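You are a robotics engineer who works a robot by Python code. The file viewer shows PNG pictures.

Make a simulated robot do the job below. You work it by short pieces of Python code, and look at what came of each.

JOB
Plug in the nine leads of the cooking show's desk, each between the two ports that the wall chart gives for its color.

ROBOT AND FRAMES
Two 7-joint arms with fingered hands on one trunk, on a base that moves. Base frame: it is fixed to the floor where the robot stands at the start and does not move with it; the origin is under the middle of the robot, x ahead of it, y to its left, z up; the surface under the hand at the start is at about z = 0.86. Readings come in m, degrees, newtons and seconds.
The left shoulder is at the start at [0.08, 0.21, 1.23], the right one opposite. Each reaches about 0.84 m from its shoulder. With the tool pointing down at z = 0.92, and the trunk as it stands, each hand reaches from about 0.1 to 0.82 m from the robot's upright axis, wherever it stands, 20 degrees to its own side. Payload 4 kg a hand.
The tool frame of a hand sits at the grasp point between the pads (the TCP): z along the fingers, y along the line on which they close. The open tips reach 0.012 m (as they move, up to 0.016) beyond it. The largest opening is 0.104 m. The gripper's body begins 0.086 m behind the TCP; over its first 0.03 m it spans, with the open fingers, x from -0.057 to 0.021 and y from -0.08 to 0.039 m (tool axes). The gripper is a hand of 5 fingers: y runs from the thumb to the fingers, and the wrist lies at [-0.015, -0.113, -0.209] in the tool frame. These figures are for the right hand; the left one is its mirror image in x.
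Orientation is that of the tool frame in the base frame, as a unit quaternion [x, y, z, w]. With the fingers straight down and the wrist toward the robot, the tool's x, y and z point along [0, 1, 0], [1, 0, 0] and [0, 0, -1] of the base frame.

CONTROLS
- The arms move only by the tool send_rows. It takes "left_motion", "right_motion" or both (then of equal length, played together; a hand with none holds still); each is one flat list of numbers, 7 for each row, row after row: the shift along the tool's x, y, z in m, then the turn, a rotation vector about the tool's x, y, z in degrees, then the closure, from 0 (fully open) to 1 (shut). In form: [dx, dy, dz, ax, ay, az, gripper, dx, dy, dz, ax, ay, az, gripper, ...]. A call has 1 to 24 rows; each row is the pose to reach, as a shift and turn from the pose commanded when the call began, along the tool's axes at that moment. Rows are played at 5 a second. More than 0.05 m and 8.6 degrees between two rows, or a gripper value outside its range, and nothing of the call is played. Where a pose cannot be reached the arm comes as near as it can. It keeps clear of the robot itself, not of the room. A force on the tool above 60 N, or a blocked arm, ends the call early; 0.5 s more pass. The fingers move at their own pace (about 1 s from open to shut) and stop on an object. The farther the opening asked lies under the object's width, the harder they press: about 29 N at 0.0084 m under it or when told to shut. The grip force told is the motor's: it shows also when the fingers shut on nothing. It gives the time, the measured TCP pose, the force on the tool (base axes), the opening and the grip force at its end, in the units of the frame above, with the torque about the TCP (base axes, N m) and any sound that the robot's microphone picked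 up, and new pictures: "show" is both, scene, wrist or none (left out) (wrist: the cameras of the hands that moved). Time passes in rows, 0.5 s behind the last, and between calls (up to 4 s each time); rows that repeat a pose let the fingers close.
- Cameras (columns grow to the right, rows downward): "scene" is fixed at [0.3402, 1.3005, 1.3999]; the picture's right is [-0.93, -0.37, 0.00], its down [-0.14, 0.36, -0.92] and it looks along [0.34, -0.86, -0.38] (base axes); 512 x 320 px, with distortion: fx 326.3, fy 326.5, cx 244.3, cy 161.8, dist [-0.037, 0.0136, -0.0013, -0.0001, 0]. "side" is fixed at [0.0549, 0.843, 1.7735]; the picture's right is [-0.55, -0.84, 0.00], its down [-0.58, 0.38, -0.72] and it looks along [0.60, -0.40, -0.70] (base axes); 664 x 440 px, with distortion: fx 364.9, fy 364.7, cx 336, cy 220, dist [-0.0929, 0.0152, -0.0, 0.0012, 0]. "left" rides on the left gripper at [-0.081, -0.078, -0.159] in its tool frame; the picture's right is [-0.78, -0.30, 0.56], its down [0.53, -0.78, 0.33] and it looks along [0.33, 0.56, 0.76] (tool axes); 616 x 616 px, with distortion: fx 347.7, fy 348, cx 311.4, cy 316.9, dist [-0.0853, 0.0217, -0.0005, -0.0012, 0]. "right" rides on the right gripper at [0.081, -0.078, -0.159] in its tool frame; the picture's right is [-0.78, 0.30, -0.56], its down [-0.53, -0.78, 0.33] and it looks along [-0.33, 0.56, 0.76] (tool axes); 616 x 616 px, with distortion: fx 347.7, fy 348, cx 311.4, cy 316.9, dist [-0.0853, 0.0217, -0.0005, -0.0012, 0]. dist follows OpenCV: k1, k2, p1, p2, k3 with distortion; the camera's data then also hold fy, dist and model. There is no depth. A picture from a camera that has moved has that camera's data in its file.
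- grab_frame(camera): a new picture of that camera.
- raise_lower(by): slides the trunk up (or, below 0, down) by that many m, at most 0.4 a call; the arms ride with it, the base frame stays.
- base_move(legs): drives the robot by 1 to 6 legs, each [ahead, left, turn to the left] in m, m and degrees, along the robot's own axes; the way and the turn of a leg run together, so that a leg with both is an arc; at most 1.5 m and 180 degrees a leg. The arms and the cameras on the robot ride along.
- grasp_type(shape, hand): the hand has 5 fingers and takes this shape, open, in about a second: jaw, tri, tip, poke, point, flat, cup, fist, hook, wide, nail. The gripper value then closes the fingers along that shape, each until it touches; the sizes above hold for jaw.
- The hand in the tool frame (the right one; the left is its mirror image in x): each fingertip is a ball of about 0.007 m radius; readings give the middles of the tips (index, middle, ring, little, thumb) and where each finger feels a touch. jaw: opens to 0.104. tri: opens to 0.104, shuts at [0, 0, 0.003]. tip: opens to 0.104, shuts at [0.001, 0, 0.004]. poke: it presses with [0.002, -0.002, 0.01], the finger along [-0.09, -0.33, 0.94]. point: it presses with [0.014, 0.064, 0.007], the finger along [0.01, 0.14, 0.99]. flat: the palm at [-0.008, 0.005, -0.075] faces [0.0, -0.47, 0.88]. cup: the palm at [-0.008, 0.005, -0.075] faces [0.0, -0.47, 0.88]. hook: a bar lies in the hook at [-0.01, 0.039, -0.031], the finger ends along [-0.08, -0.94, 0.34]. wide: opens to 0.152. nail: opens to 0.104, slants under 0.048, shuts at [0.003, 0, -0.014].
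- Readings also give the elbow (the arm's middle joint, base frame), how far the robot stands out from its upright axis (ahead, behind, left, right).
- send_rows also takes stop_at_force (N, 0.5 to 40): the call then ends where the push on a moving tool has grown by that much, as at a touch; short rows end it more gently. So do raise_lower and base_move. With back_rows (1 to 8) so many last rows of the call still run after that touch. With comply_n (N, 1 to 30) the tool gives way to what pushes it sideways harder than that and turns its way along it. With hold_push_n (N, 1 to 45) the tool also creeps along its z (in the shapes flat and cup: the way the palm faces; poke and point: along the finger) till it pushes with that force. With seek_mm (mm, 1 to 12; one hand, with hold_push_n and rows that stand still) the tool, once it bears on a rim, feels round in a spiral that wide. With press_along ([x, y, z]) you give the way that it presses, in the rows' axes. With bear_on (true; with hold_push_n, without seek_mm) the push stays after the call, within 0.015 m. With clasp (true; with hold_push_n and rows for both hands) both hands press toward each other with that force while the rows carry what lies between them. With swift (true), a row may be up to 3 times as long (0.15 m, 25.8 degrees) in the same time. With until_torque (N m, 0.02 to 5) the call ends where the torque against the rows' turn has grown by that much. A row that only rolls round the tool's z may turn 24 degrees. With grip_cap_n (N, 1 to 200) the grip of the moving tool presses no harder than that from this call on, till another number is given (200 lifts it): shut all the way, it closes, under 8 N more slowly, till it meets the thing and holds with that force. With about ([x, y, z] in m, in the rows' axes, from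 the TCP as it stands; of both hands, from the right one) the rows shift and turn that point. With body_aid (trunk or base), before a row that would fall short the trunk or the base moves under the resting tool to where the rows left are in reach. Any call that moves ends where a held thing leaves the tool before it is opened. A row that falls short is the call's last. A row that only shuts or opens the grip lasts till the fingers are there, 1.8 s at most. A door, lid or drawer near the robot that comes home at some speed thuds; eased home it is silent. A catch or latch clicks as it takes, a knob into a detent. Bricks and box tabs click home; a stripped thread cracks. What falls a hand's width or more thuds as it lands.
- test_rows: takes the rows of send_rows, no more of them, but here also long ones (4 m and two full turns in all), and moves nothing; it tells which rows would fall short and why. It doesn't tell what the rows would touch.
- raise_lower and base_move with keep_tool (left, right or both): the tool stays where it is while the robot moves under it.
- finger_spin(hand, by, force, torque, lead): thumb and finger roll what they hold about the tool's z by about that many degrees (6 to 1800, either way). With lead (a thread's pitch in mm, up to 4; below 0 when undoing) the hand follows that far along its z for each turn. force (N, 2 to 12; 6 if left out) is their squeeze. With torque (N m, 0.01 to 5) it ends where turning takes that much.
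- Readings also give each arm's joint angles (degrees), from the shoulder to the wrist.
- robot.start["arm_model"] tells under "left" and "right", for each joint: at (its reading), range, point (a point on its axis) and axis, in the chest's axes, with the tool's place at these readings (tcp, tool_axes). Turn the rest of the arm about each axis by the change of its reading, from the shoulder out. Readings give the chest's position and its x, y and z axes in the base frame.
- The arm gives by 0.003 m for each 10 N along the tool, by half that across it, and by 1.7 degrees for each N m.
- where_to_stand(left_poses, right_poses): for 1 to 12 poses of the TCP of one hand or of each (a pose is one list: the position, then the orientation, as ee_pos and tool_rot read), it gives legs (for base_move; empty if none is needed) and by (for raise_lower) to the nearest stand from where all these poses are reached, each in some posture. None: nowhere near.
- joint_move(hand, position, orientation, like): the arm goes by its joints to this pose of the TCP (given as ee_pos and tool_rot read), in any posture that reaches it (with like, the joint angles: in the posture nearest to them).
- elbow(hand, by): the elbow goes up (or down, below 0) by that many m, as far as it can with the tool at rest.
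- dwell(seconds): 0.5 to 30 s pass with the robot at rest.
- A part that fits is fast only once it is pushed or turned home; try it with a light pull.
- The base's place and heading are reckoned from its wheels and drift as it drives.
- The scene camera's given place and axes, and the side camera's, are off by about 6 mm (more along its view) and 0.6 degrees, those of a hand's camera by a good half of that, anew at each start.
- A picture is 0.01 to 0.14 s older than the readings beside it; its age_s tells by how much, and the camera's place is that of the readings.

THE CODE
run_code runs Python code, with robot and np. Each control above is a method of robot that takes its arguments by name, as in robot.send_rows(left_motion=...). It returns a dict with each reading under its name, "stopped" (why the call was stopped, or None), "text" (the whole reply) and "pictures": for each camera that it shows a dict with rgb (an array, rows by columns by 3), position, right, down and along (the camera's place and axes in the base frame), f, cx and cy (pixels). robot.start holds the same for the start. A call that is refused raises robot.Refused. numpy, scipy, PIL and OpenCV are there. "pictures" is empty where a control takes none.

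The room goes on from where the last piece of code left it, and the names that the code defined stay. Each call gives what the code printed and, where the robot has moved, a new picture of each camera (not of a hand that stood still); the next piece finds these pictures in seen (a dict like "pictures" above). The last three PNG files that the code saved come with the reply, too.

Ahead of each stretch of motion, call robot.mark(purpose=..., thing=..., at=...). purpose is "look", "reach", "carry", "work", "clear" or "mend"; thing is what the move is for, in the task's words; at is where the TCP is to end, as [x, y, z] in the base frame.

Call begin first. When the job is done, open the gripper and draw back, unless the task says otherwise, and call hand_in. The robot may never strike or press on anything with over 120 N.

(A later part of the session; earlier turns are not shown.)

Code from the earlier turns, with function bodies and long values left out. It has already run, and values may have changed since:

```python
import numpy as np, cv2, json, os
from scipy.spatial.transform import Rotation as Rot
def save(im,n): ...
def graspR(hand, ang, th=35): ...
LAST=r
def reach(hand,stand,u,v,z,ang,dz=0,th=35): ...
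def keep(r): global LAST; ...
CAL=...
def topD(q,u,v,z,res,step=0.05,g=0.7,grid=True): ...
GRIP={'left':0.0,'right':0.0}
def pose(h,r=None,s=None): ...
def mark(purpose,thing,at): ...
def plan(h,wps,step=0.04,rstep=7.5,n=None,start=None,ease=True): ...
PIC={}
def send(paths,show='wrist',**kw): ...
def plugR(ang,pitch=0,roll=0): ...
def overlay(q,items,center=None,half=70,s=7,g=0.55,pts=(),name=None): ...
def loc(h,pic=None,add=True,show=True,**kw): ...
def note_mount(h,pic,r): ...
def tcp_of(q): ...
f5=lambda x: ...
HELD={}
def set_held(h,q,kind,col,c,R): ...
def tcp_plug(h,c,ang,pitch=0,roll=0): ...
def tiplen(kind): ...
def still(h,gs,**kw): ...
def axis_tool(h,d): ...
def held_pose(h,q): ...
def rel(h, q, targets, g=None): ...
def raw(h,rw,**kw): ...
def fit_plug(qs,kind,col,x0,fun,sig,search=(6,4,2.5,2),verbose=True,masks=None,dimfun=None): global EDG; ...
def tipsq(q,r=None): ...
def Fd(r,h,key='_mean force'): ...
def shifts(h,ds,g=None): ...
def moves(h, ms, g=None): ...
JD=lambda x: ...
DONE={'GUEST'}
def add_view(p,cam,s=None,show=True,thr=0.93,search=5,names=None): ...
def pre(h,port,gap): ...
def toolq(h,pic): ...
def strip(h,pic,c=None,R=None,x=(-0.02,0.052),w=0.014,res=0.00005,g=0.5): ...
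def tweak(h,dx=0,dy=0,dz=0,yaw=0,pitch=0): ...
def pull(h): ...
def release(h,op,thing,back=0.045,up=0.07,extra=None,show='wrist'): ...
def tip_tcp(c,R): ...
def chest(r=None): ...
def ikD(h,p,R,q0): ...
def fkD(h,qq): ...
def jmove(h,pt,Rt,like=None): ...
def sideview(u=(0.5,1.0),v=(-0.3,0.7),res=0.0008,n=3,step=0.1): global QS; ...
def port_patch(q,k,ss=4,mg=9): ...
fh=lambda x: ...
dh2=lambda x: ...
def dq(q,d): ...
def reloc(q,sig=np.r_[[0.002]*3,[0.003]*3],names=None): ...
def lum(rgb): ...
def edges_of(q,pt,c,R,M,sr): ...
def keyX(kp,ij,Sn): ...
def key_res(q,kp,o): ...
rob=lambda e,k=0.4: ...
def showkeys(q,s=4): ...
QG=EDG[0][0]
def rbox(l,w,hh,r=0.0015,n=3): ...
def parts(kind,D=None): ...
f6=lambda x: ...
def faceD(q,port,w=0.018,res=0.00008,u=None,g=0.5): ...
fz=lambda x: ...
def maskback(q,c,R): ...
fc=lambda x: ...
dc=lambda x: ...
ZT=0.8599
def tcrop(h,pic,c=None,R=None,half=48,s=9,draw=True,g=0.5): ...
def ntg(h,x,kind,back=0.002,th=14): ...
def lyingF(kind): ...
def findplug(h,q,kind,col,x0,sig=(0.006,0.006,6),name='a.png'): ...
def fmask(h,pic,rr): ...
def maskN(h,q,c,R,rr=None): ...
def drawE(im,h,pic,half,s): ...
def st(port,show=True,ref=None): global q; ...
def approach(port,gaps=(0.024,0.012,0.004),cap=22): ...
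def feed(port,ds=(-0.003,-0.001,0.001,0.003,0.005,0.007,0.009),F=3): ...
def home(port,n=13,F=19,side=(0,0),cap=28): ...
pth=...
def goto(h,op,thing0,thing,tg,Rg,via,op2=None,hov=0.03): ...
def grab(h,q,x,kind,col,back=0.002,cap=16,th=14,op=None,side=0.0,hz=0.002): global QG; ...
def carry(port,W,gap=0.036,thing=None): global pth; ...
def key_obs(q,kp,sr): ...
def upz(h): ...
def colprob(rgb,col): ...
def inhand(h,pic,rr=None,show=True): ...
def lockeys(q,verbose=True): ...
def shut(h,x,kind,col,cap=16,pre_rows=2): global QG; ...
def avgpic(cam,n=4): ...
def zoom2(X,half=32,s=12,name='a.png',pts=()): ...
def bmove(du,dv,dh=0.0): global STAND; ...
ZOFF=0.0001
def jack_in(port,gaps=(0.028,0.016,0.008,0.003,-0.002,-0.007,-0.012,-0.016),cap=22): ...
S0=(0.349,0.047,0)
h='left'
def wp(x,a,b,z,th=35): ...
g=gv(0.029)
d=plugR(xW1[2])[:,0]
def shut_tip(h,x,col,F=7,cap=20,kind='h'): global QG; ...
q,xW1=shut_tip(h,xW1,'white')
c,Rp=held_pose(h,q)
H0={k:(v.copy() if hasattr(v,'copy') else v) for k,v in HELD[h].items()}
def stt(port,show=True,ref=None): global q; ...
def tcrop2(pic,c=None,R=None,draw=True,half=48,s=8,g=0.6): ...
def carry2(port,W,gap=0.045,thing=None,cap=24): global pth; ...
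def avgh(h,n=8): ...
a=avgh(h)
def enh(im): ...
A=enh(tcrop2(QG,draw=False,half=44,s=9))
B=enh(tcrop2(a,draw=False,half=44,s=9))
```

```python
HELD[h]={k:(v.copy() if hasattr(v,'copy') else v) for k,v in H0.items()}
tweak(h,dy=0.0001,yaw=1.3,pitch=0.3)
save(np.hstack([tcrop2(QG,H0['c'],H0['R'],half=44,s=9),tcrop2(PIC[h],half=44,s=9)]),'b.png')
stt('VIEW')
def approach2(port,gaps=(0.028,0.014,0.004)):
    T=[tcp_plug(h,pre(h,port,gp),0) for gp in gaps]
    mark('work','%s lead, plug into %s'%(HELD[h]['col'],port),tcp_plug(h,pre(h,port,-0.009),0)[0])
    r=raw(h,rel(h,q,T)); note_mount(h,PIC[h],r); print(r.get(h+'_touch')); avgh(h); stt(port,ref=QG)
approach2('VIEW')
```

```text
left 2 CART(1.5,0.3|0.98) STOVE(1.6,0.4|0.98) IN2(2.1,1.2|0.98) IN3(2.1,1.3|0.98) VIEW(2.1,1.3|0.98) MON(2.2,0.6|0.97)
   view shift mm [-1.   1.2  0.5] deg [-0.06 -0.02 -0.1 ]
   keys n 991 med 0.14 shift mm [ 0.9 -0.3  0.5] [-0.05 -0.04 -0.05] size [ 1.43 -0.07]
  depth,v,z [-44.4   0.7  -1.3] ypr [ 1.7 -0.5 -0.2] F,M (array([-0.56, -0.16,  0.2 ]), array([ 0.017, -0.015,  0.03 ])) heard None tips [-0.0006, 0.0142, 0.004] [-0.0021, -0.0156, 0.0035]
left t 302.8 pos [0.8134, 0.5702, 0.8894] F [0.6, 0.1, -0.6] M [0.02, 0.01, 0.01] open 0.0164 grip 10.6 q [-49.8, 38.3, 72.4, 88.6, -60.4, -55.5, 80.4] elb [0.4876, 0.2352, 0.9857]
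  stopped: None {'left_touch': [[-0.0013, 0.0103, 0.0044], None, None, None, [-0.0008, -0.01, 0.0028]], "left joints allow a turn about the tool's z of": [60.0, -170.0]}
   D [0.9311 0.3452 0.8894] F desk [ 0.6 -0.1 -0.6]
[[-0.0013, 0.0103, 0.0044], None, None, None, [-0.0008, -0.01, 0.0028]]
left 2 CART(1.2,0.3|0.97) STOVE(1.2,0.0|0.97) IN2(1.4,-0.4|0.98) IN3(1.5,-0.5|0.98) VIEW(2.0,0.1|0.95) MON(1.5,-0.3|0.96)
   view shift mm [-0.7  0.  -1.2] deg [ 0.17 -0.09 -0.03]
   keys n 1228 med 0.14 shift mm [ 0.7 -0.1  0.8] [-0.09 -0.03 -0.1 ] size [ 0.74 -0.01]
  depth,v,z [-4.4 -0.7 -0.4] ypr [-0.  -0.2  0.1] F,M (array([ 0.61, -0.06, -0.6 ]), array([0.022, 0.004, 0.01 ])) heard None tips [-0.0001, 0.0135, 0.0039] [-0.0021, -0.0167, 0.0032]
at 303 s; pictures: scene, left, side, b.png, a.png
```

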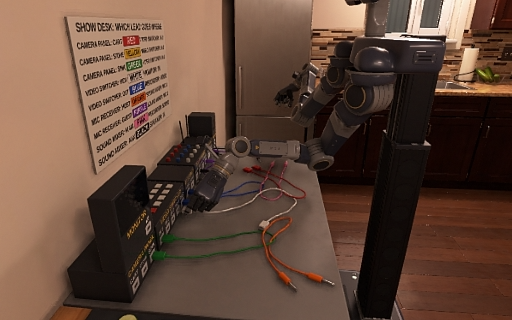

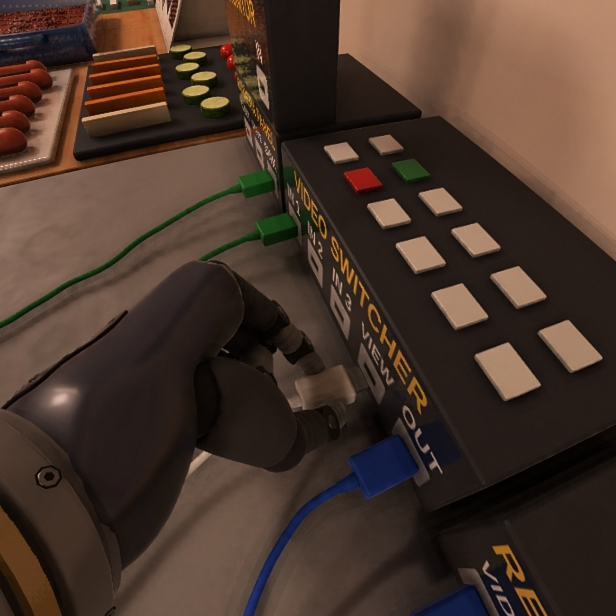

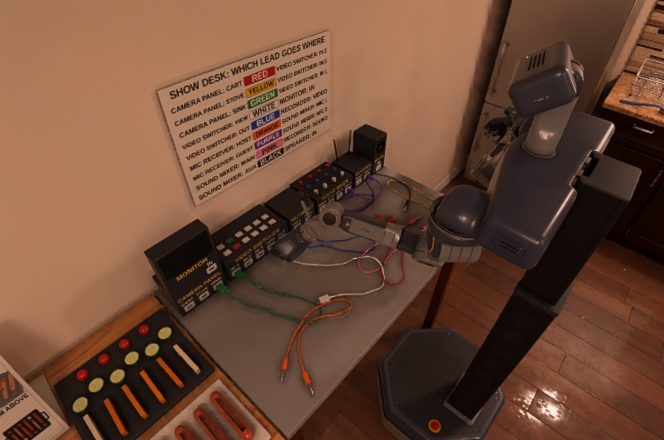

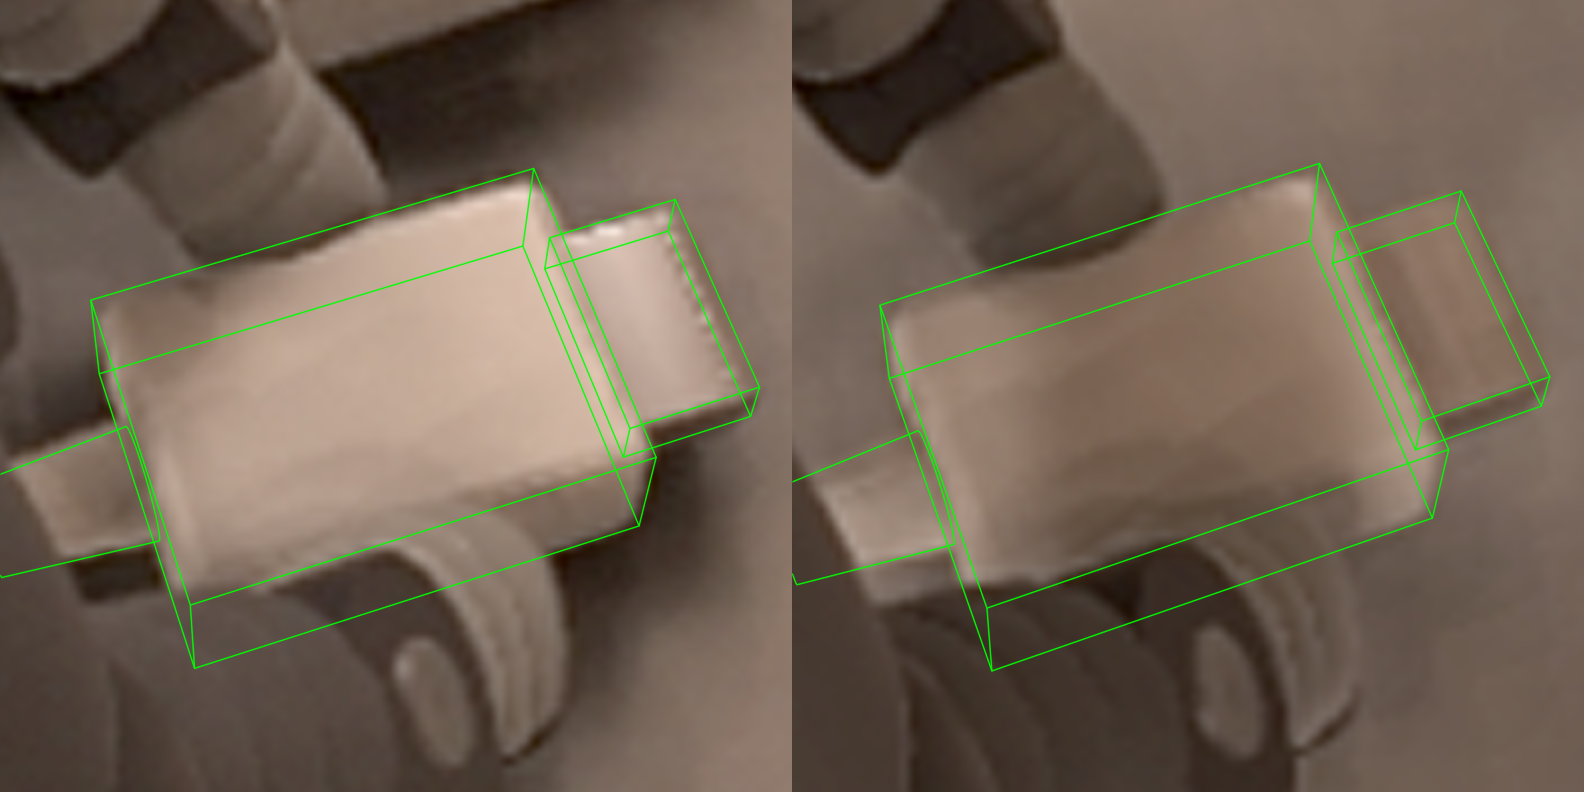

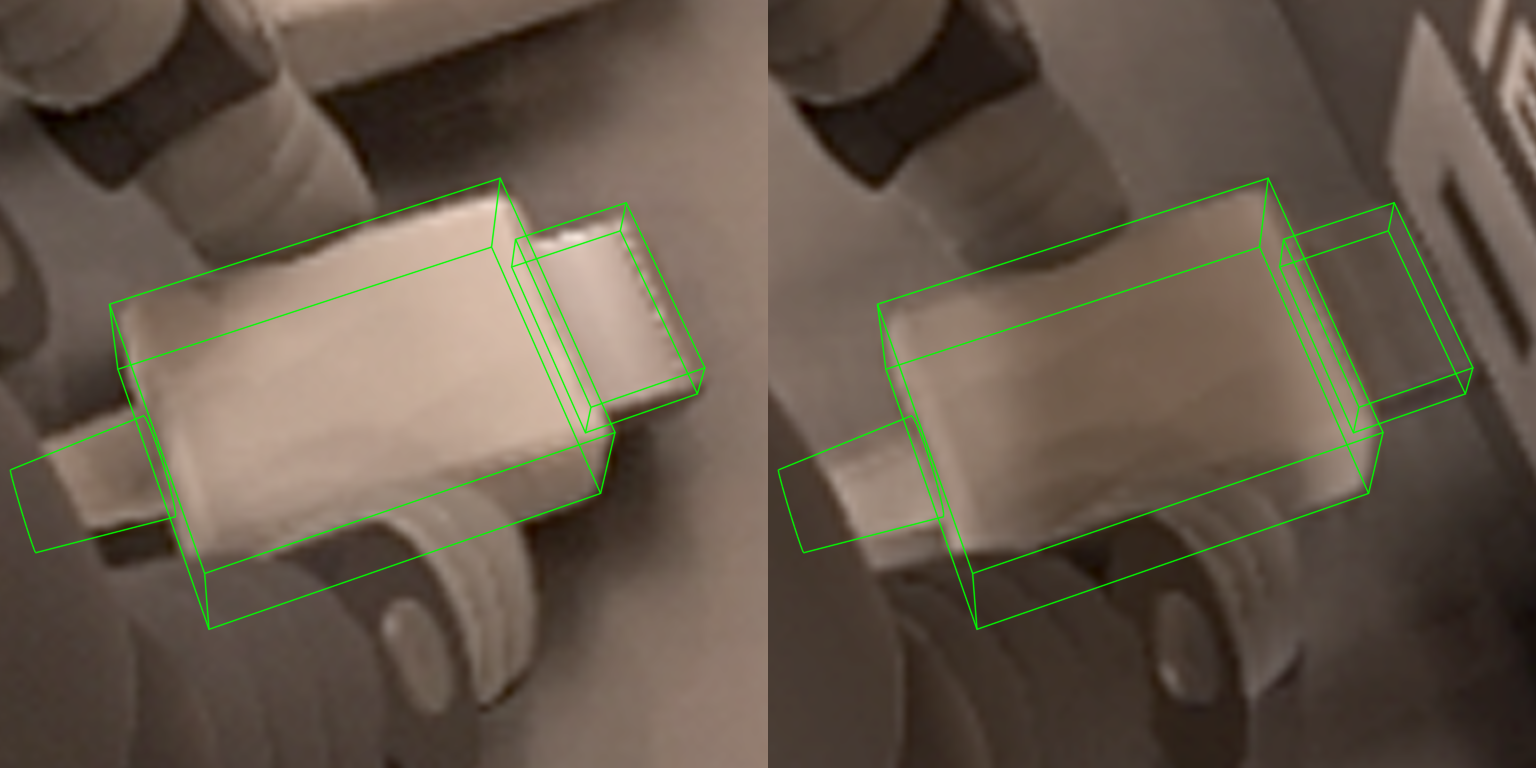

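```python
def feed2(port,ds=(-0.003,-0.0015,0,0.0015,0.003,0.0045,0.006,0.0075),F=2.5,bias=(0,0)):
    c,Rp=held_pose(h,q); e=c+Rp[:,0]*tiplen(HELD[h]['kind'])-CAL['port'][port]-[0,0,ZOFF]; print('  tip error',(e*1e3).round(1))
    r=raw(h,shifts(h,[[d-e[0],-e[1]+bias[0],-e[2]+bias[1]] for d in ds]),stop_at_force=F); avgh(h); stt(port,ref=QG); return r
r=feed2('VIEW',bias=(0,0.0003))
```

```text
tip error [-4.4 -0.7 -0.3]
left t 305.1 pos [0.8216, 0.5727, 0.8907] F [-0.7, -0.6, -0.8] M [-0.01, 0.01, -0.05] open 0.0164 grip 18.1 q [-48.1, 39.3, 71.4, 87.0, -61.1, -55.0, 80.5] elb [0.4937, 0.2342, 0.9882]
  stopped: stopped in row 8 (left hand): the force on the tool changed by as much as was asked; the commanded pose now lies on the row's line, as far along as the tool got {'left_touch': [[0.0002, 0.01, 0.0036], None, None, None, [-0.0009, -0.0109, 0.0035]], "left joints allow a turn about the tool's z of": [360.0, -160.0], 'stopped in row 8 (left hand)': "the force on the tool changed by as much as was asked; the commanded pose now lies on the row's line, as far along as the tool got"}
   D [0.9397 0.3455 0.8907] F desk [-0.8 -0.4 -0.8]
left 2 STOVE(0.3,-0.6|0.98) IN2(0.4,-0.6|0.98) IN3(0.4,-0.7|0.97) MON(1.0,0.3|0.94)
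   view shift mm [-0.9 -0.6  1. ] deg [-0.1   0.07 -0.06]
   keys n 1251 med 0.17 shift mm [ 0.6 -0.  -0.3] [ 0.02 -0.05 -0.03] size [0.71 0.02]
  depth,v,z [2.8 0.  0.8] ypr [-0.2 -0.2 -0.1] F,M (array([-0.83, -0.4 , -0.8 ]), array([-0.007,  0.012, -0.05 ])) heard None tips [-0.0001, 0.0135, 0.0039] [-0.0007, -0.0152, 0.0007]
at 305 s; pictures: scene, left, side, a.png
```

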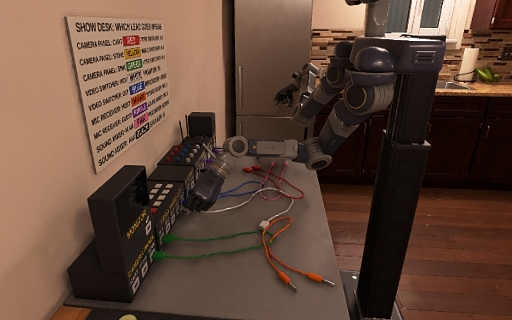

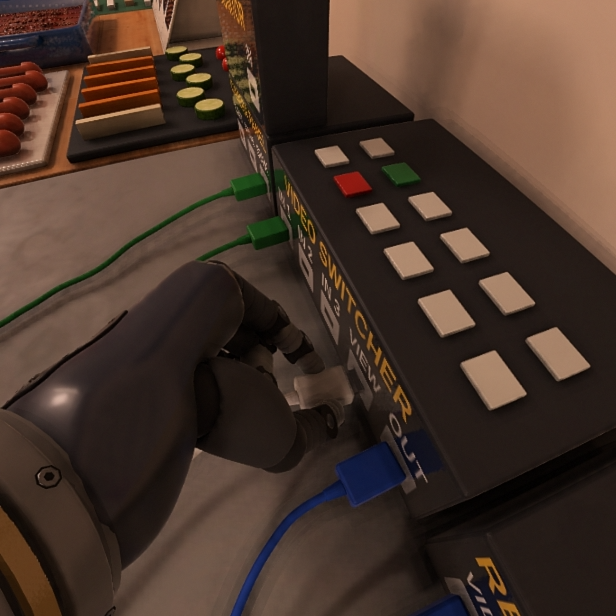

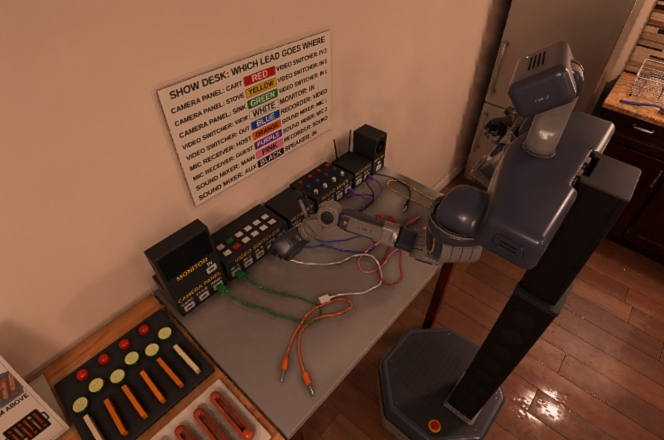

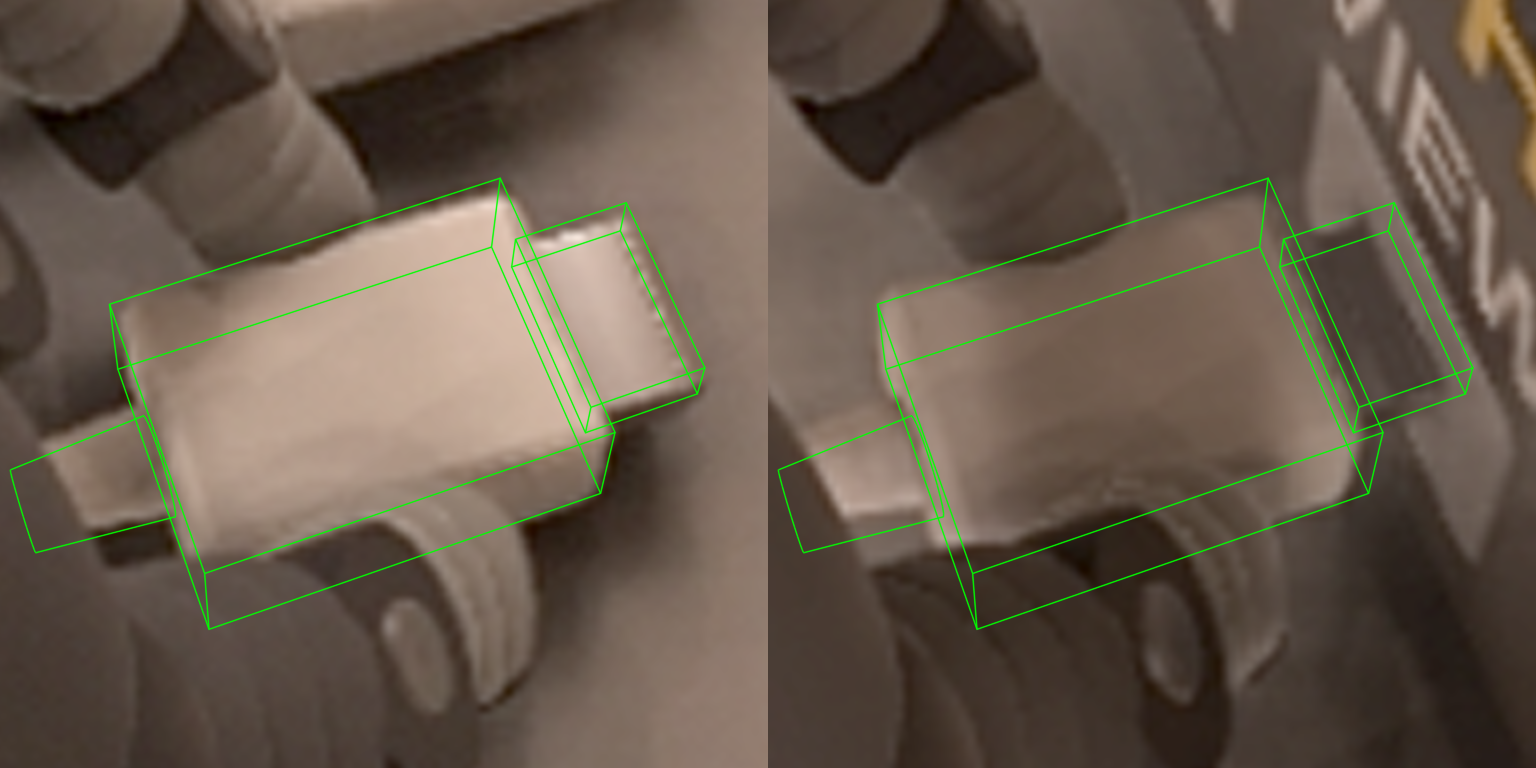

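```python
def slotview(q,port,name='a.png',others=()):
    ims=[]
    for p_ in (port,)+tuple(others):
        im=enh(faceD(q,p_,w=0.02,res=0.00006,g=0.6)); n=im.shape[0]; k=1/0.06
        cv2.rectangle(im,(int(n/2-7*k),int(n/2-2.25*k)),(int(n/2+7*k),int(n/2+2.25*k)),(0,255,0),1); ims.append(im)
    save(np.hstack(ims),name)
slotview(q,'VIEW',others=('IN3',)); save(enh(tcrop2(PIC[h],draw=False,half=56,s=8)),'b.png')
```

```text
at 305 s; pictures: a.png, b.png
```

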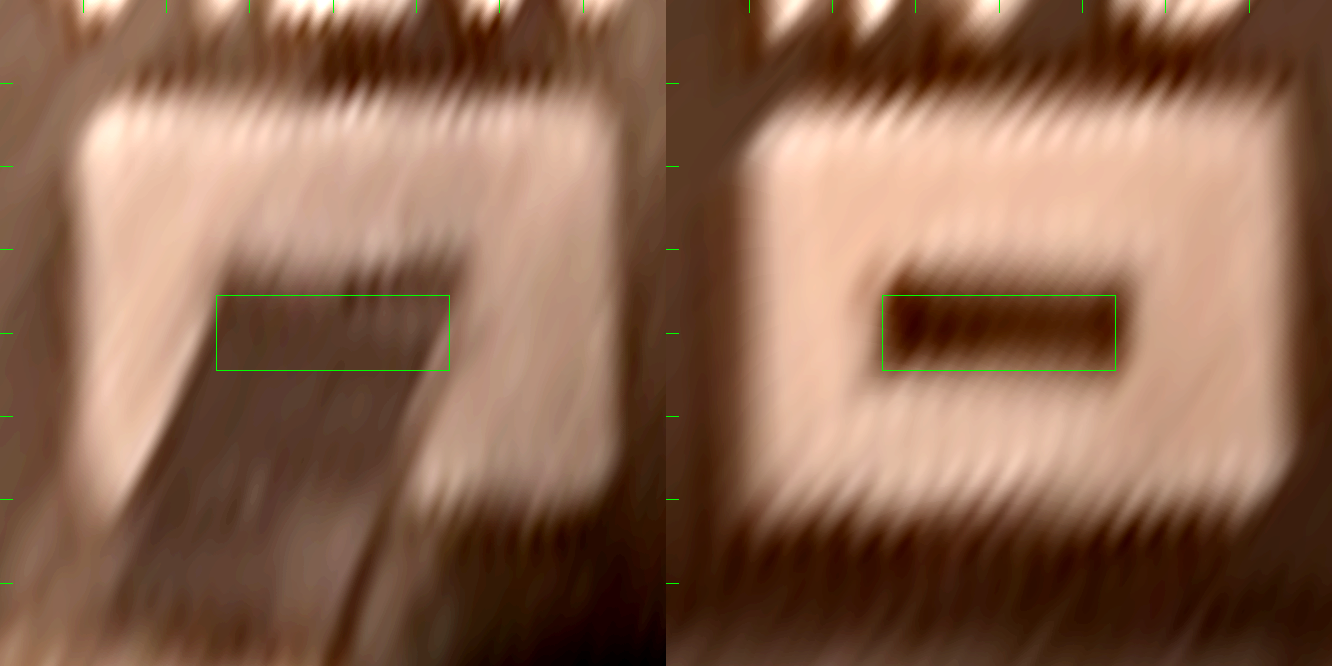

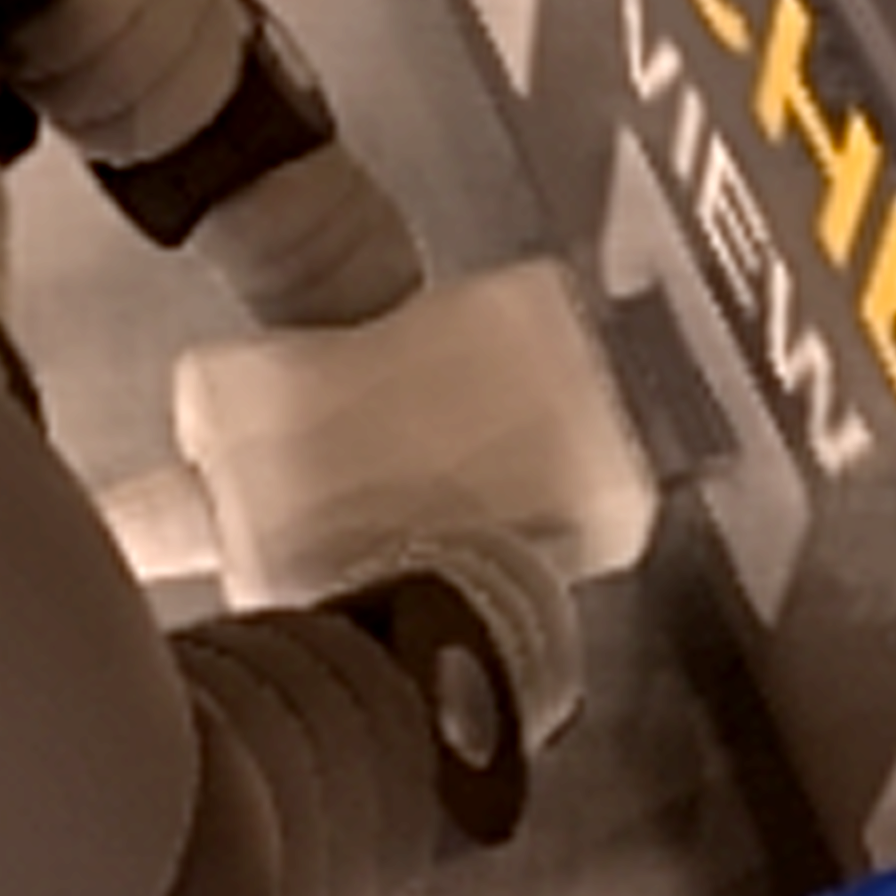

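```python
def press(port,n=8,F=14,side=(0,0),yaw=0,pitch=0,cap=28,ramp=3):
    ms=[([0,side[0]*min(1,(i+1)/ramp),side[1]*min(1,(i+1)/ramp)],[0,-pitch*min(1,(i+1)/ramp),yaw*min(1,(i+1)/ramp)]) for i in range(n)]
    r=raw(h,moves(h,ms),hold_push_n=F,press_along=axis_tool(h,[1,0,0]),grip_cap_n=cap); avgh(h,5); stt(port,ref=QG); save(enh(tcrop2(PIC[h],draw=False,half=56,s=8)),'b.png'); return r
r=press('VIEW',n=7,F=12,side=(-0.001,-0.0013),yaw=1.5)
```

```text
left t 306.8 pos [0.8257, 0.5751, 0.8907] F [-9.8, -2.0, 1.3] M [0.0, 0.03, 0.03] open 0.0146 grip 28.2 q [-46.6, 40.8, 70.4, 84.3, -64.5, -55.5, 83.5] elb [0.5011, 0.2386, 0.995]
  stopped: None {'left_mean force': [-8.37, -1.5, 1.24], 'left_touch': [[0.0004, 0.0108, 0.0036], None, None, None, [0.0009, -0.0094, 0.0016]], 'right_mean force': [-0.13, -0.21, -0.25], "left joints allow a turn about the tool's z of": [350.0, -150.0]}
   D [0.9443 0.3468 0.8907] F desk [-10.    0.6   1.3]
left 2 STOVE(2.1,1.2|0.94) IN2(2.3,0.6|0.97) IN3(3.1,2.1|0.95)
   view shift mm [-1.2  1.4 -0. ] deg [ 0.09 -0.09 -0.01]
   keys n 1272 med 0.14 shift mm [ 0.3 -0.8  0.8] [-0.08 -0.01 -0.11] size [ 0.41 -0.01]
  depth,v,z [7.2 0.9 0.1] ypr [1.7 0.3 0.3] F,M (array([-8.47,  0.72,  1.24]), array([0.008, 0.029, 0.03 ])) heard None tips [-0.0001, 0.0135, 0.0039] [0.0007, -0.0152, 0.0018]
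at 307 s; pictures: scene, left, side, a.png, b.png
```

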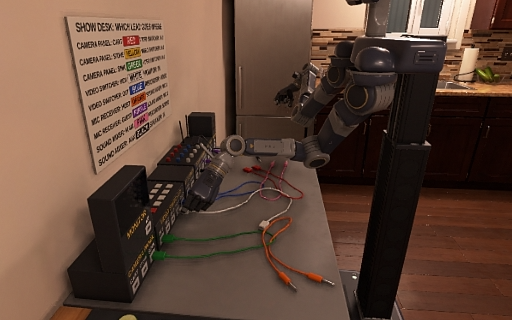

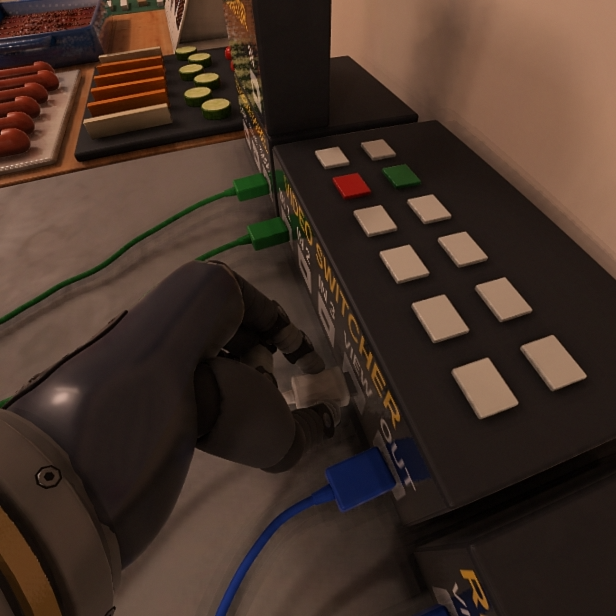

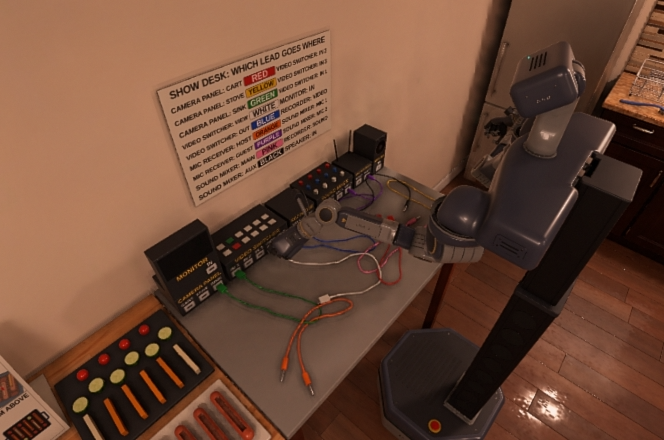

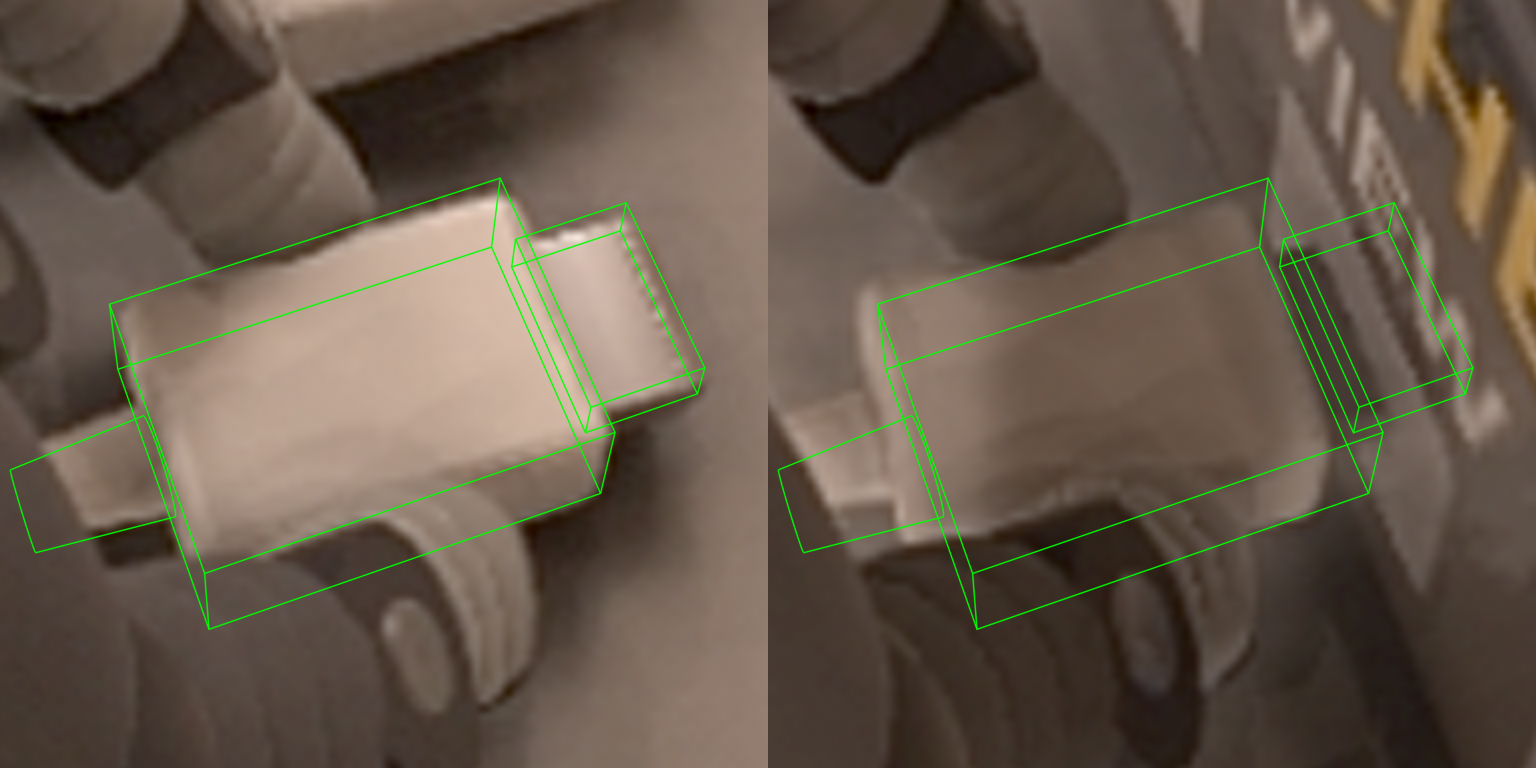

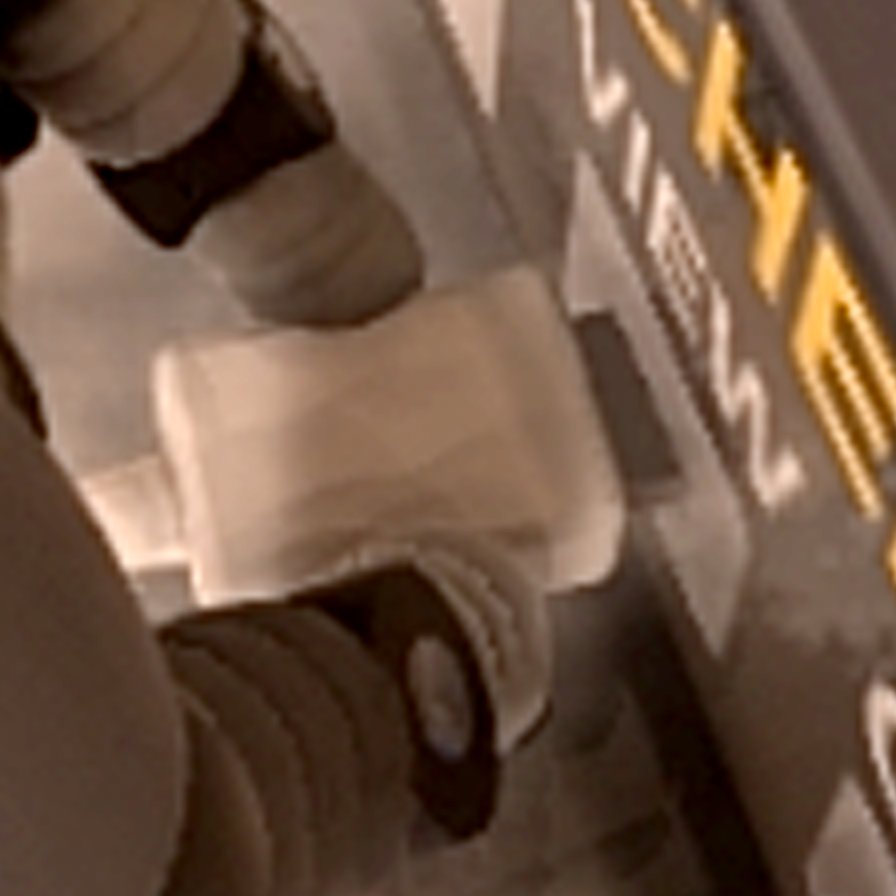

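```python
def plugtop(q,port,name='a.png'):
    X=CAL['port'][port]; res=0.00008; u=(0.912,0.974); v=(X[1]-0.031,X[1]+0.031)
    im=enh(topD(q,u,v,X[2]+0.005,res,grid=False))
    P=lambda a,b:(int((v[1]-b)/res),int((u[1]-a)/res))
    cv2.rectangle(im,P(0.964,X[1]+0.0105),P(0.964-0.0298,X[1]-0.0105),(0,255,0),1)
    for k in range(2,10,2): cv2.line(im,P(0.964-k/1000,X[1]+0.0105),P(0.964-k/1000,X[1]+0.012),(0,255,0),1); cv2.line(im,P(0.964-k/1000,X[1]-0.0105),P(0.964-k/1000,X[1]-0.012),(0,255,0),1)
    if name: save(im,name)
    return im
save(np.hstack([plugtop(q,'VIEW',None),plugtop(q,'OUT',None)]),'a.png')
```

```text
at 307 s; pictures: a.png
```

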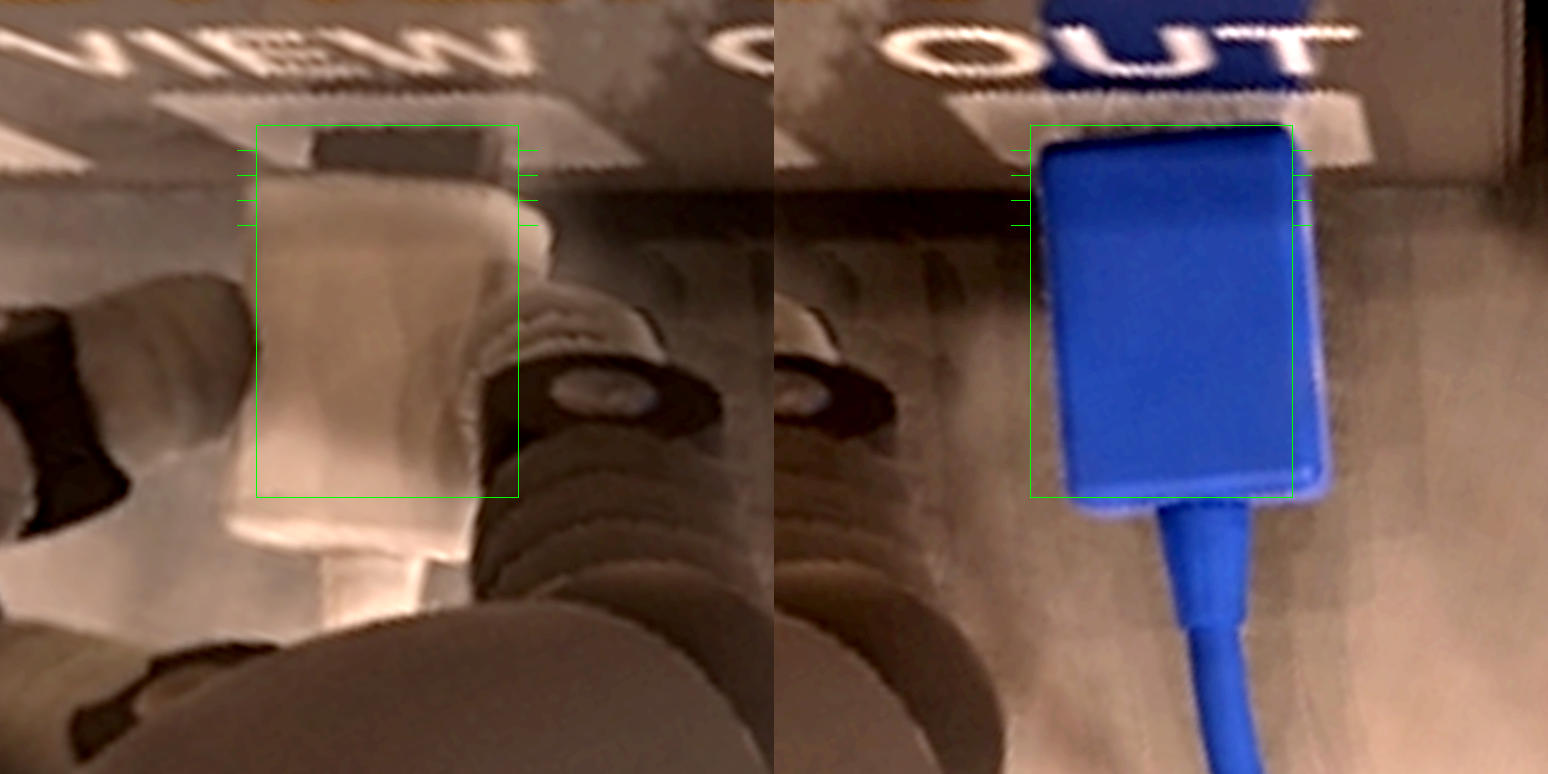

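```python
r=press('VIEW',n=9,F=18,side=(-0.0025,-0.0005),yaw=0.5,ramp=2); plugtop(q,'VIEW','b.png');
```

```text
left t 308.8 pos [0.8303, 0.5743, 0.8902] F [-15.5, -4.4, 2.8] M [-0.06, -0.02, 0.13] open 0.0144 grip 28.0 q [-45.4, 42.1, 69.5, 82.2, -66.5, -55.8, 85.5] elb [0.5118, 0.2383, 0.9967]
  stopped: None {'left_mean force': [-13.87, -3.41, 1.62], 'left_touch': [[0.0001, 0.0107, 0.0038], None, None, None, [0.0009, -0.0104, 0.0023]], 'right_mean force': [-0.02, 0.0, 0.23], "left joints allow a turn about the tool's z of": [310.0, -150.0], 'heard': 'snap'}
   D [0.9485 0.3448 0.8902] F desk [-16.1  -0.2   2.8]
left 2 IN2(3.1,0.1|0.96) IN3(3.2,-0.6|0.96)
   view shift mm [-2.1 -0.5  1. ] deg [ 0.02 -0.07  0.  ]
   keys n 1280 med 0.15 shift mm [ 0.8  0.9 -1.4] [-0.06 -0.05 -0.08] size [ 0.38 -0.01]
  depth,v,z [12.2 -1.3 -0. ] ypr [ 2.5  0.4 -0.1] F,M (array([-14.28,   0.3 ,   1.62]), array([-0.063, -0.004,  0.13 ])) heard snap tips [-0.0002, 0.0155, 0.004] [0.0014, -0.0134, 0.0018]
at 309 s; pictures: scene, left, side, a.png, b.png
```

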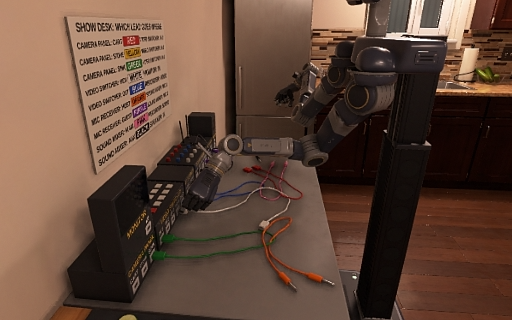

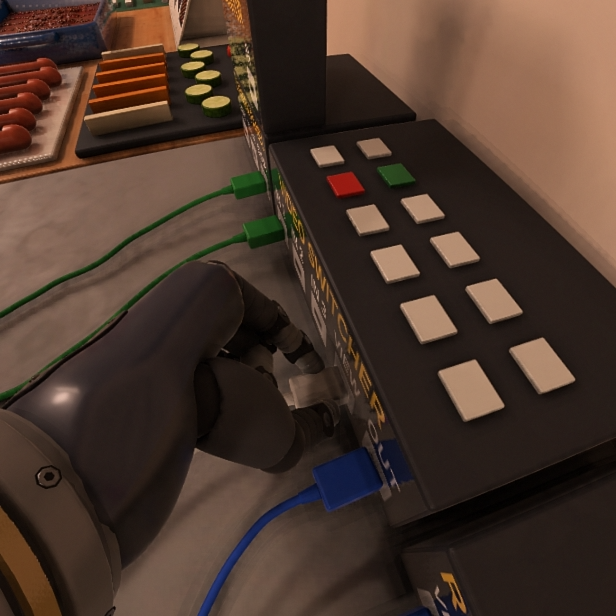

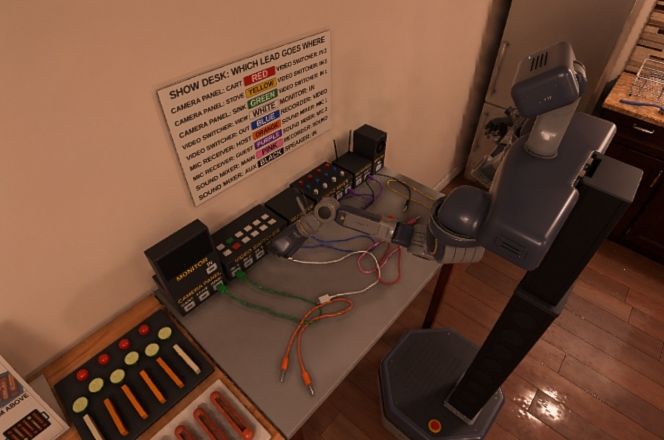

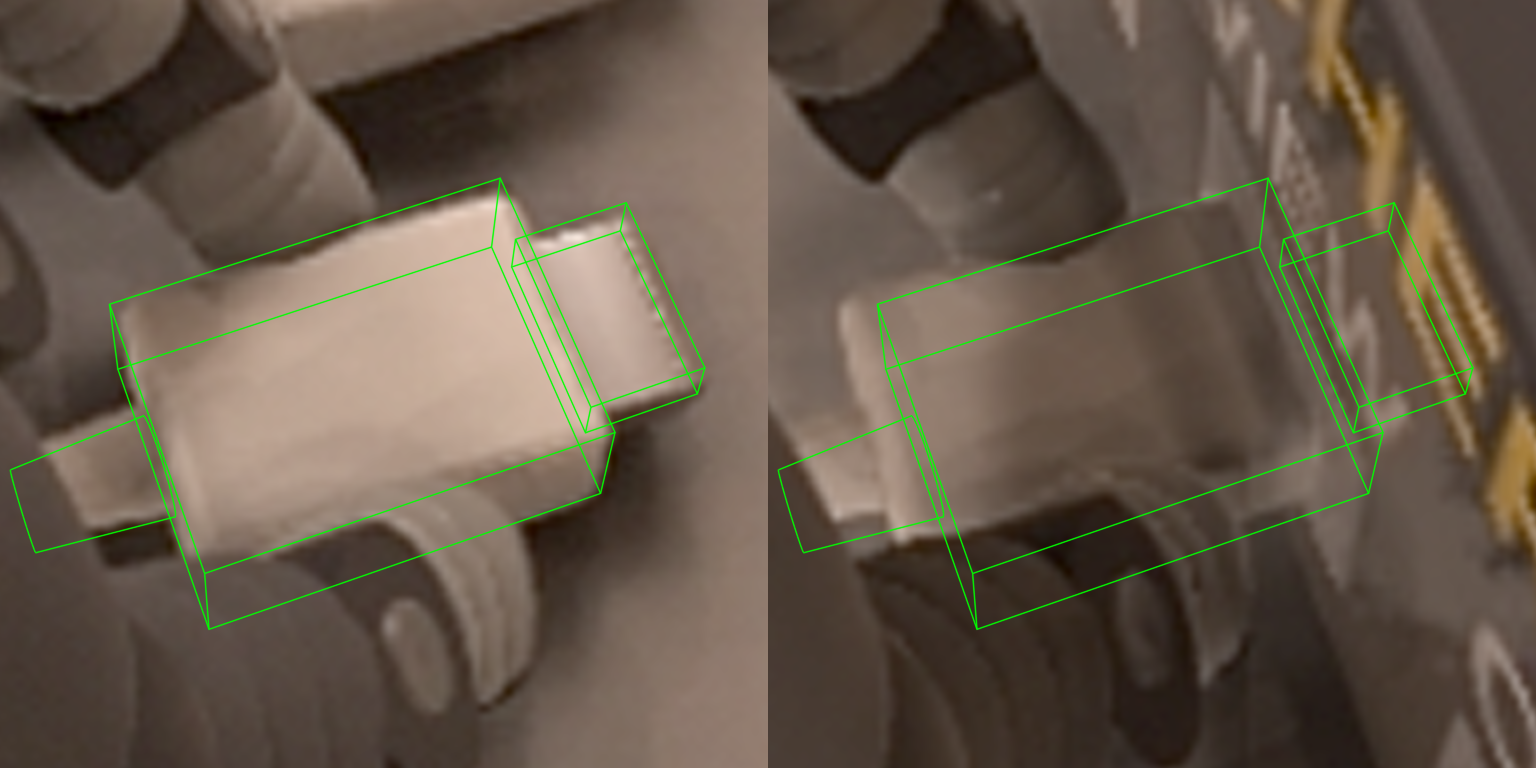

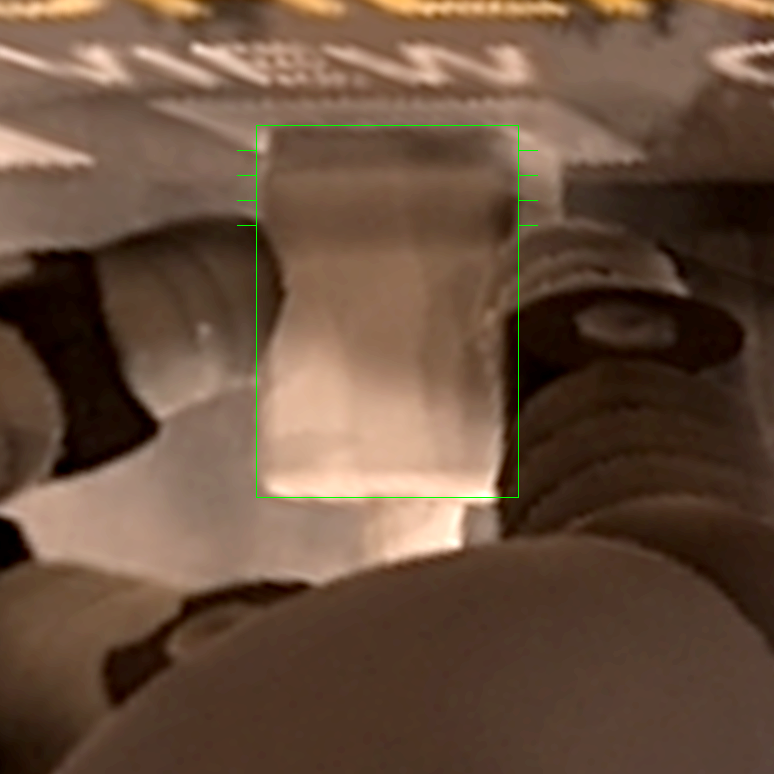

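```python
r=pull(h)
print(reach('left',S0,0.757,-0.033,0.866,-40,dz=-0.005,th=35),reach('left',S0,0.949,0.441,0.883,0,dz=-0.005,th=35),reach('left',S0,0.949,0.608,0.883,0,dz=-0.005,th=35),reach('left',S0,0.949,0.658,0.883,0,dz=-0.005,th=35))
if Fd(r,h,'_wrist_force')[0][0]>2.5:
    DONE.add('VIEW')
    Rg=graspR(h,-40,35); tg=tip_tcp([0.757,-0.033,ZT+0.009],Rg)
    q=goto(h,0.027,'white lead','red lead',tg,Rg,[((0.90,0.325,0.945),graspR(h,-3,35)),((0.80,0.13,0.955),graspR(h,-25,35))],op2=0.029,hov=0.035)
    f=lyingF('h')
    xRb=fit_plug(q,'r','red',[0.757,-0.033,-40],f,[0.006,0.006,6],search=(9,6,4,2.5,2),masks=[fmask(h,q,LAST)])
    xRa=fit_plug(q,'r','red',[0.790,-0.01,-33],f,[0.006,0.006,6],search=(9,6,4,2.5,2),masks=[fmask(h,q,LAST)])
    overlay(q,[('h',)+f(xRb),('h',)+f(xRa)],half=80,s=6,name='a.png',pts=tipsq(q)); save(sideview(),'b.png')
```

```text
left t 310.1 pos [0.8278, 0.5726, 0.8887] F [4.0, 4.7, 0.5] M [0.06, -0.03, 0.06] open 0.014 grip 28.1 q [-47.2, 40.4, 70.2, 84.4, -64.9, -55.7, 85.1] elb [0.5011, 0.2369, 0.9942]
  stopped: None {'left_mean force': [0.24, 3.3, 0.87], 'left_touch': [[-0.0013, 0.0108, 0.0039], None, None, None, [-0.0008, -0.0098, 0.0022]], 'right_mean force': [0.12, -0.2, -0.23], "left joints allow a turn about the tool's z of": [70.0, -150.0]}
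   D [0.9457 0.3438 0.8887] F desk [5.1 3.5 0.5]
pull [5.08 3.5  0.5 ] moved mm -2.9
24 49 60 51
left t 312.9 pos [0.8182, 0.5674, 0.9136] F [0.2, -0.3, 1.3] M [0.03, -0.01, 0.03] open 0.028 grip 0.0 q [-48.5, 41.5, 69.6, 88.9, -64.1, -59.0, 81.5] elb [0.5037, 0.2284, 0.995]
  stopped: None {"left joints allow a turn about the tool's z of": [360.0, -160.0]}
   D [0.935  0.3413 0.9136] err mm [-2.6 -2.5  0.9] deg [0.  0.2 0. ] rows 4
left t 316.0 pos [0.74, 0.1625, 0.9061] F [-0.1, -0.1, 0.8] M [0.01, 0.0, -0.01] open 0.0268 grip 0.0 q [-91.7, 17.3, 36.0, 99.2, -54.7, -88.4, 106.8] elb [0.3581, 0.281, 0.9338]
  stopped: None {"left joints allow a turn about the tool's z of": [100.0, -180.0]}
   D [ 0.7546 -0.0295  0.9061] err mm [-1.3  1.6 -0.8] deg [-0.   0.1 -0.1] rows 13
left 2 CART(2.2,0.1|0.98) IN2(1.6,-0.4|0.99) SOUND(1.1,-0.9|0.99) MAIN(0.6,-1.3|0.99) MIC1(0.3,-1.5|0.99) HOST(0.0,-1.7|0.97) MON(2.3,0.1|0.98)
   view shift mm [-1.6 -1.5 -0.1] deg [ 0.02 -0.17 -0.03]
   keys n 436 med 0.16 shift mm [ 0.1 -0.   0.1] [-0.   -0.    0.01] size [0.24 0.16]
red fit [  0.7534  -0.0333 -39.7015] n 64 inl 61 med px 0.05
red fit [  0.7877  -0.0108 -33.3664] n 85 inl 82 med px 0.21
crop origin 239 335 scale 6
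at 316 s; pictures: scene, left, side, a.png, b.png
```

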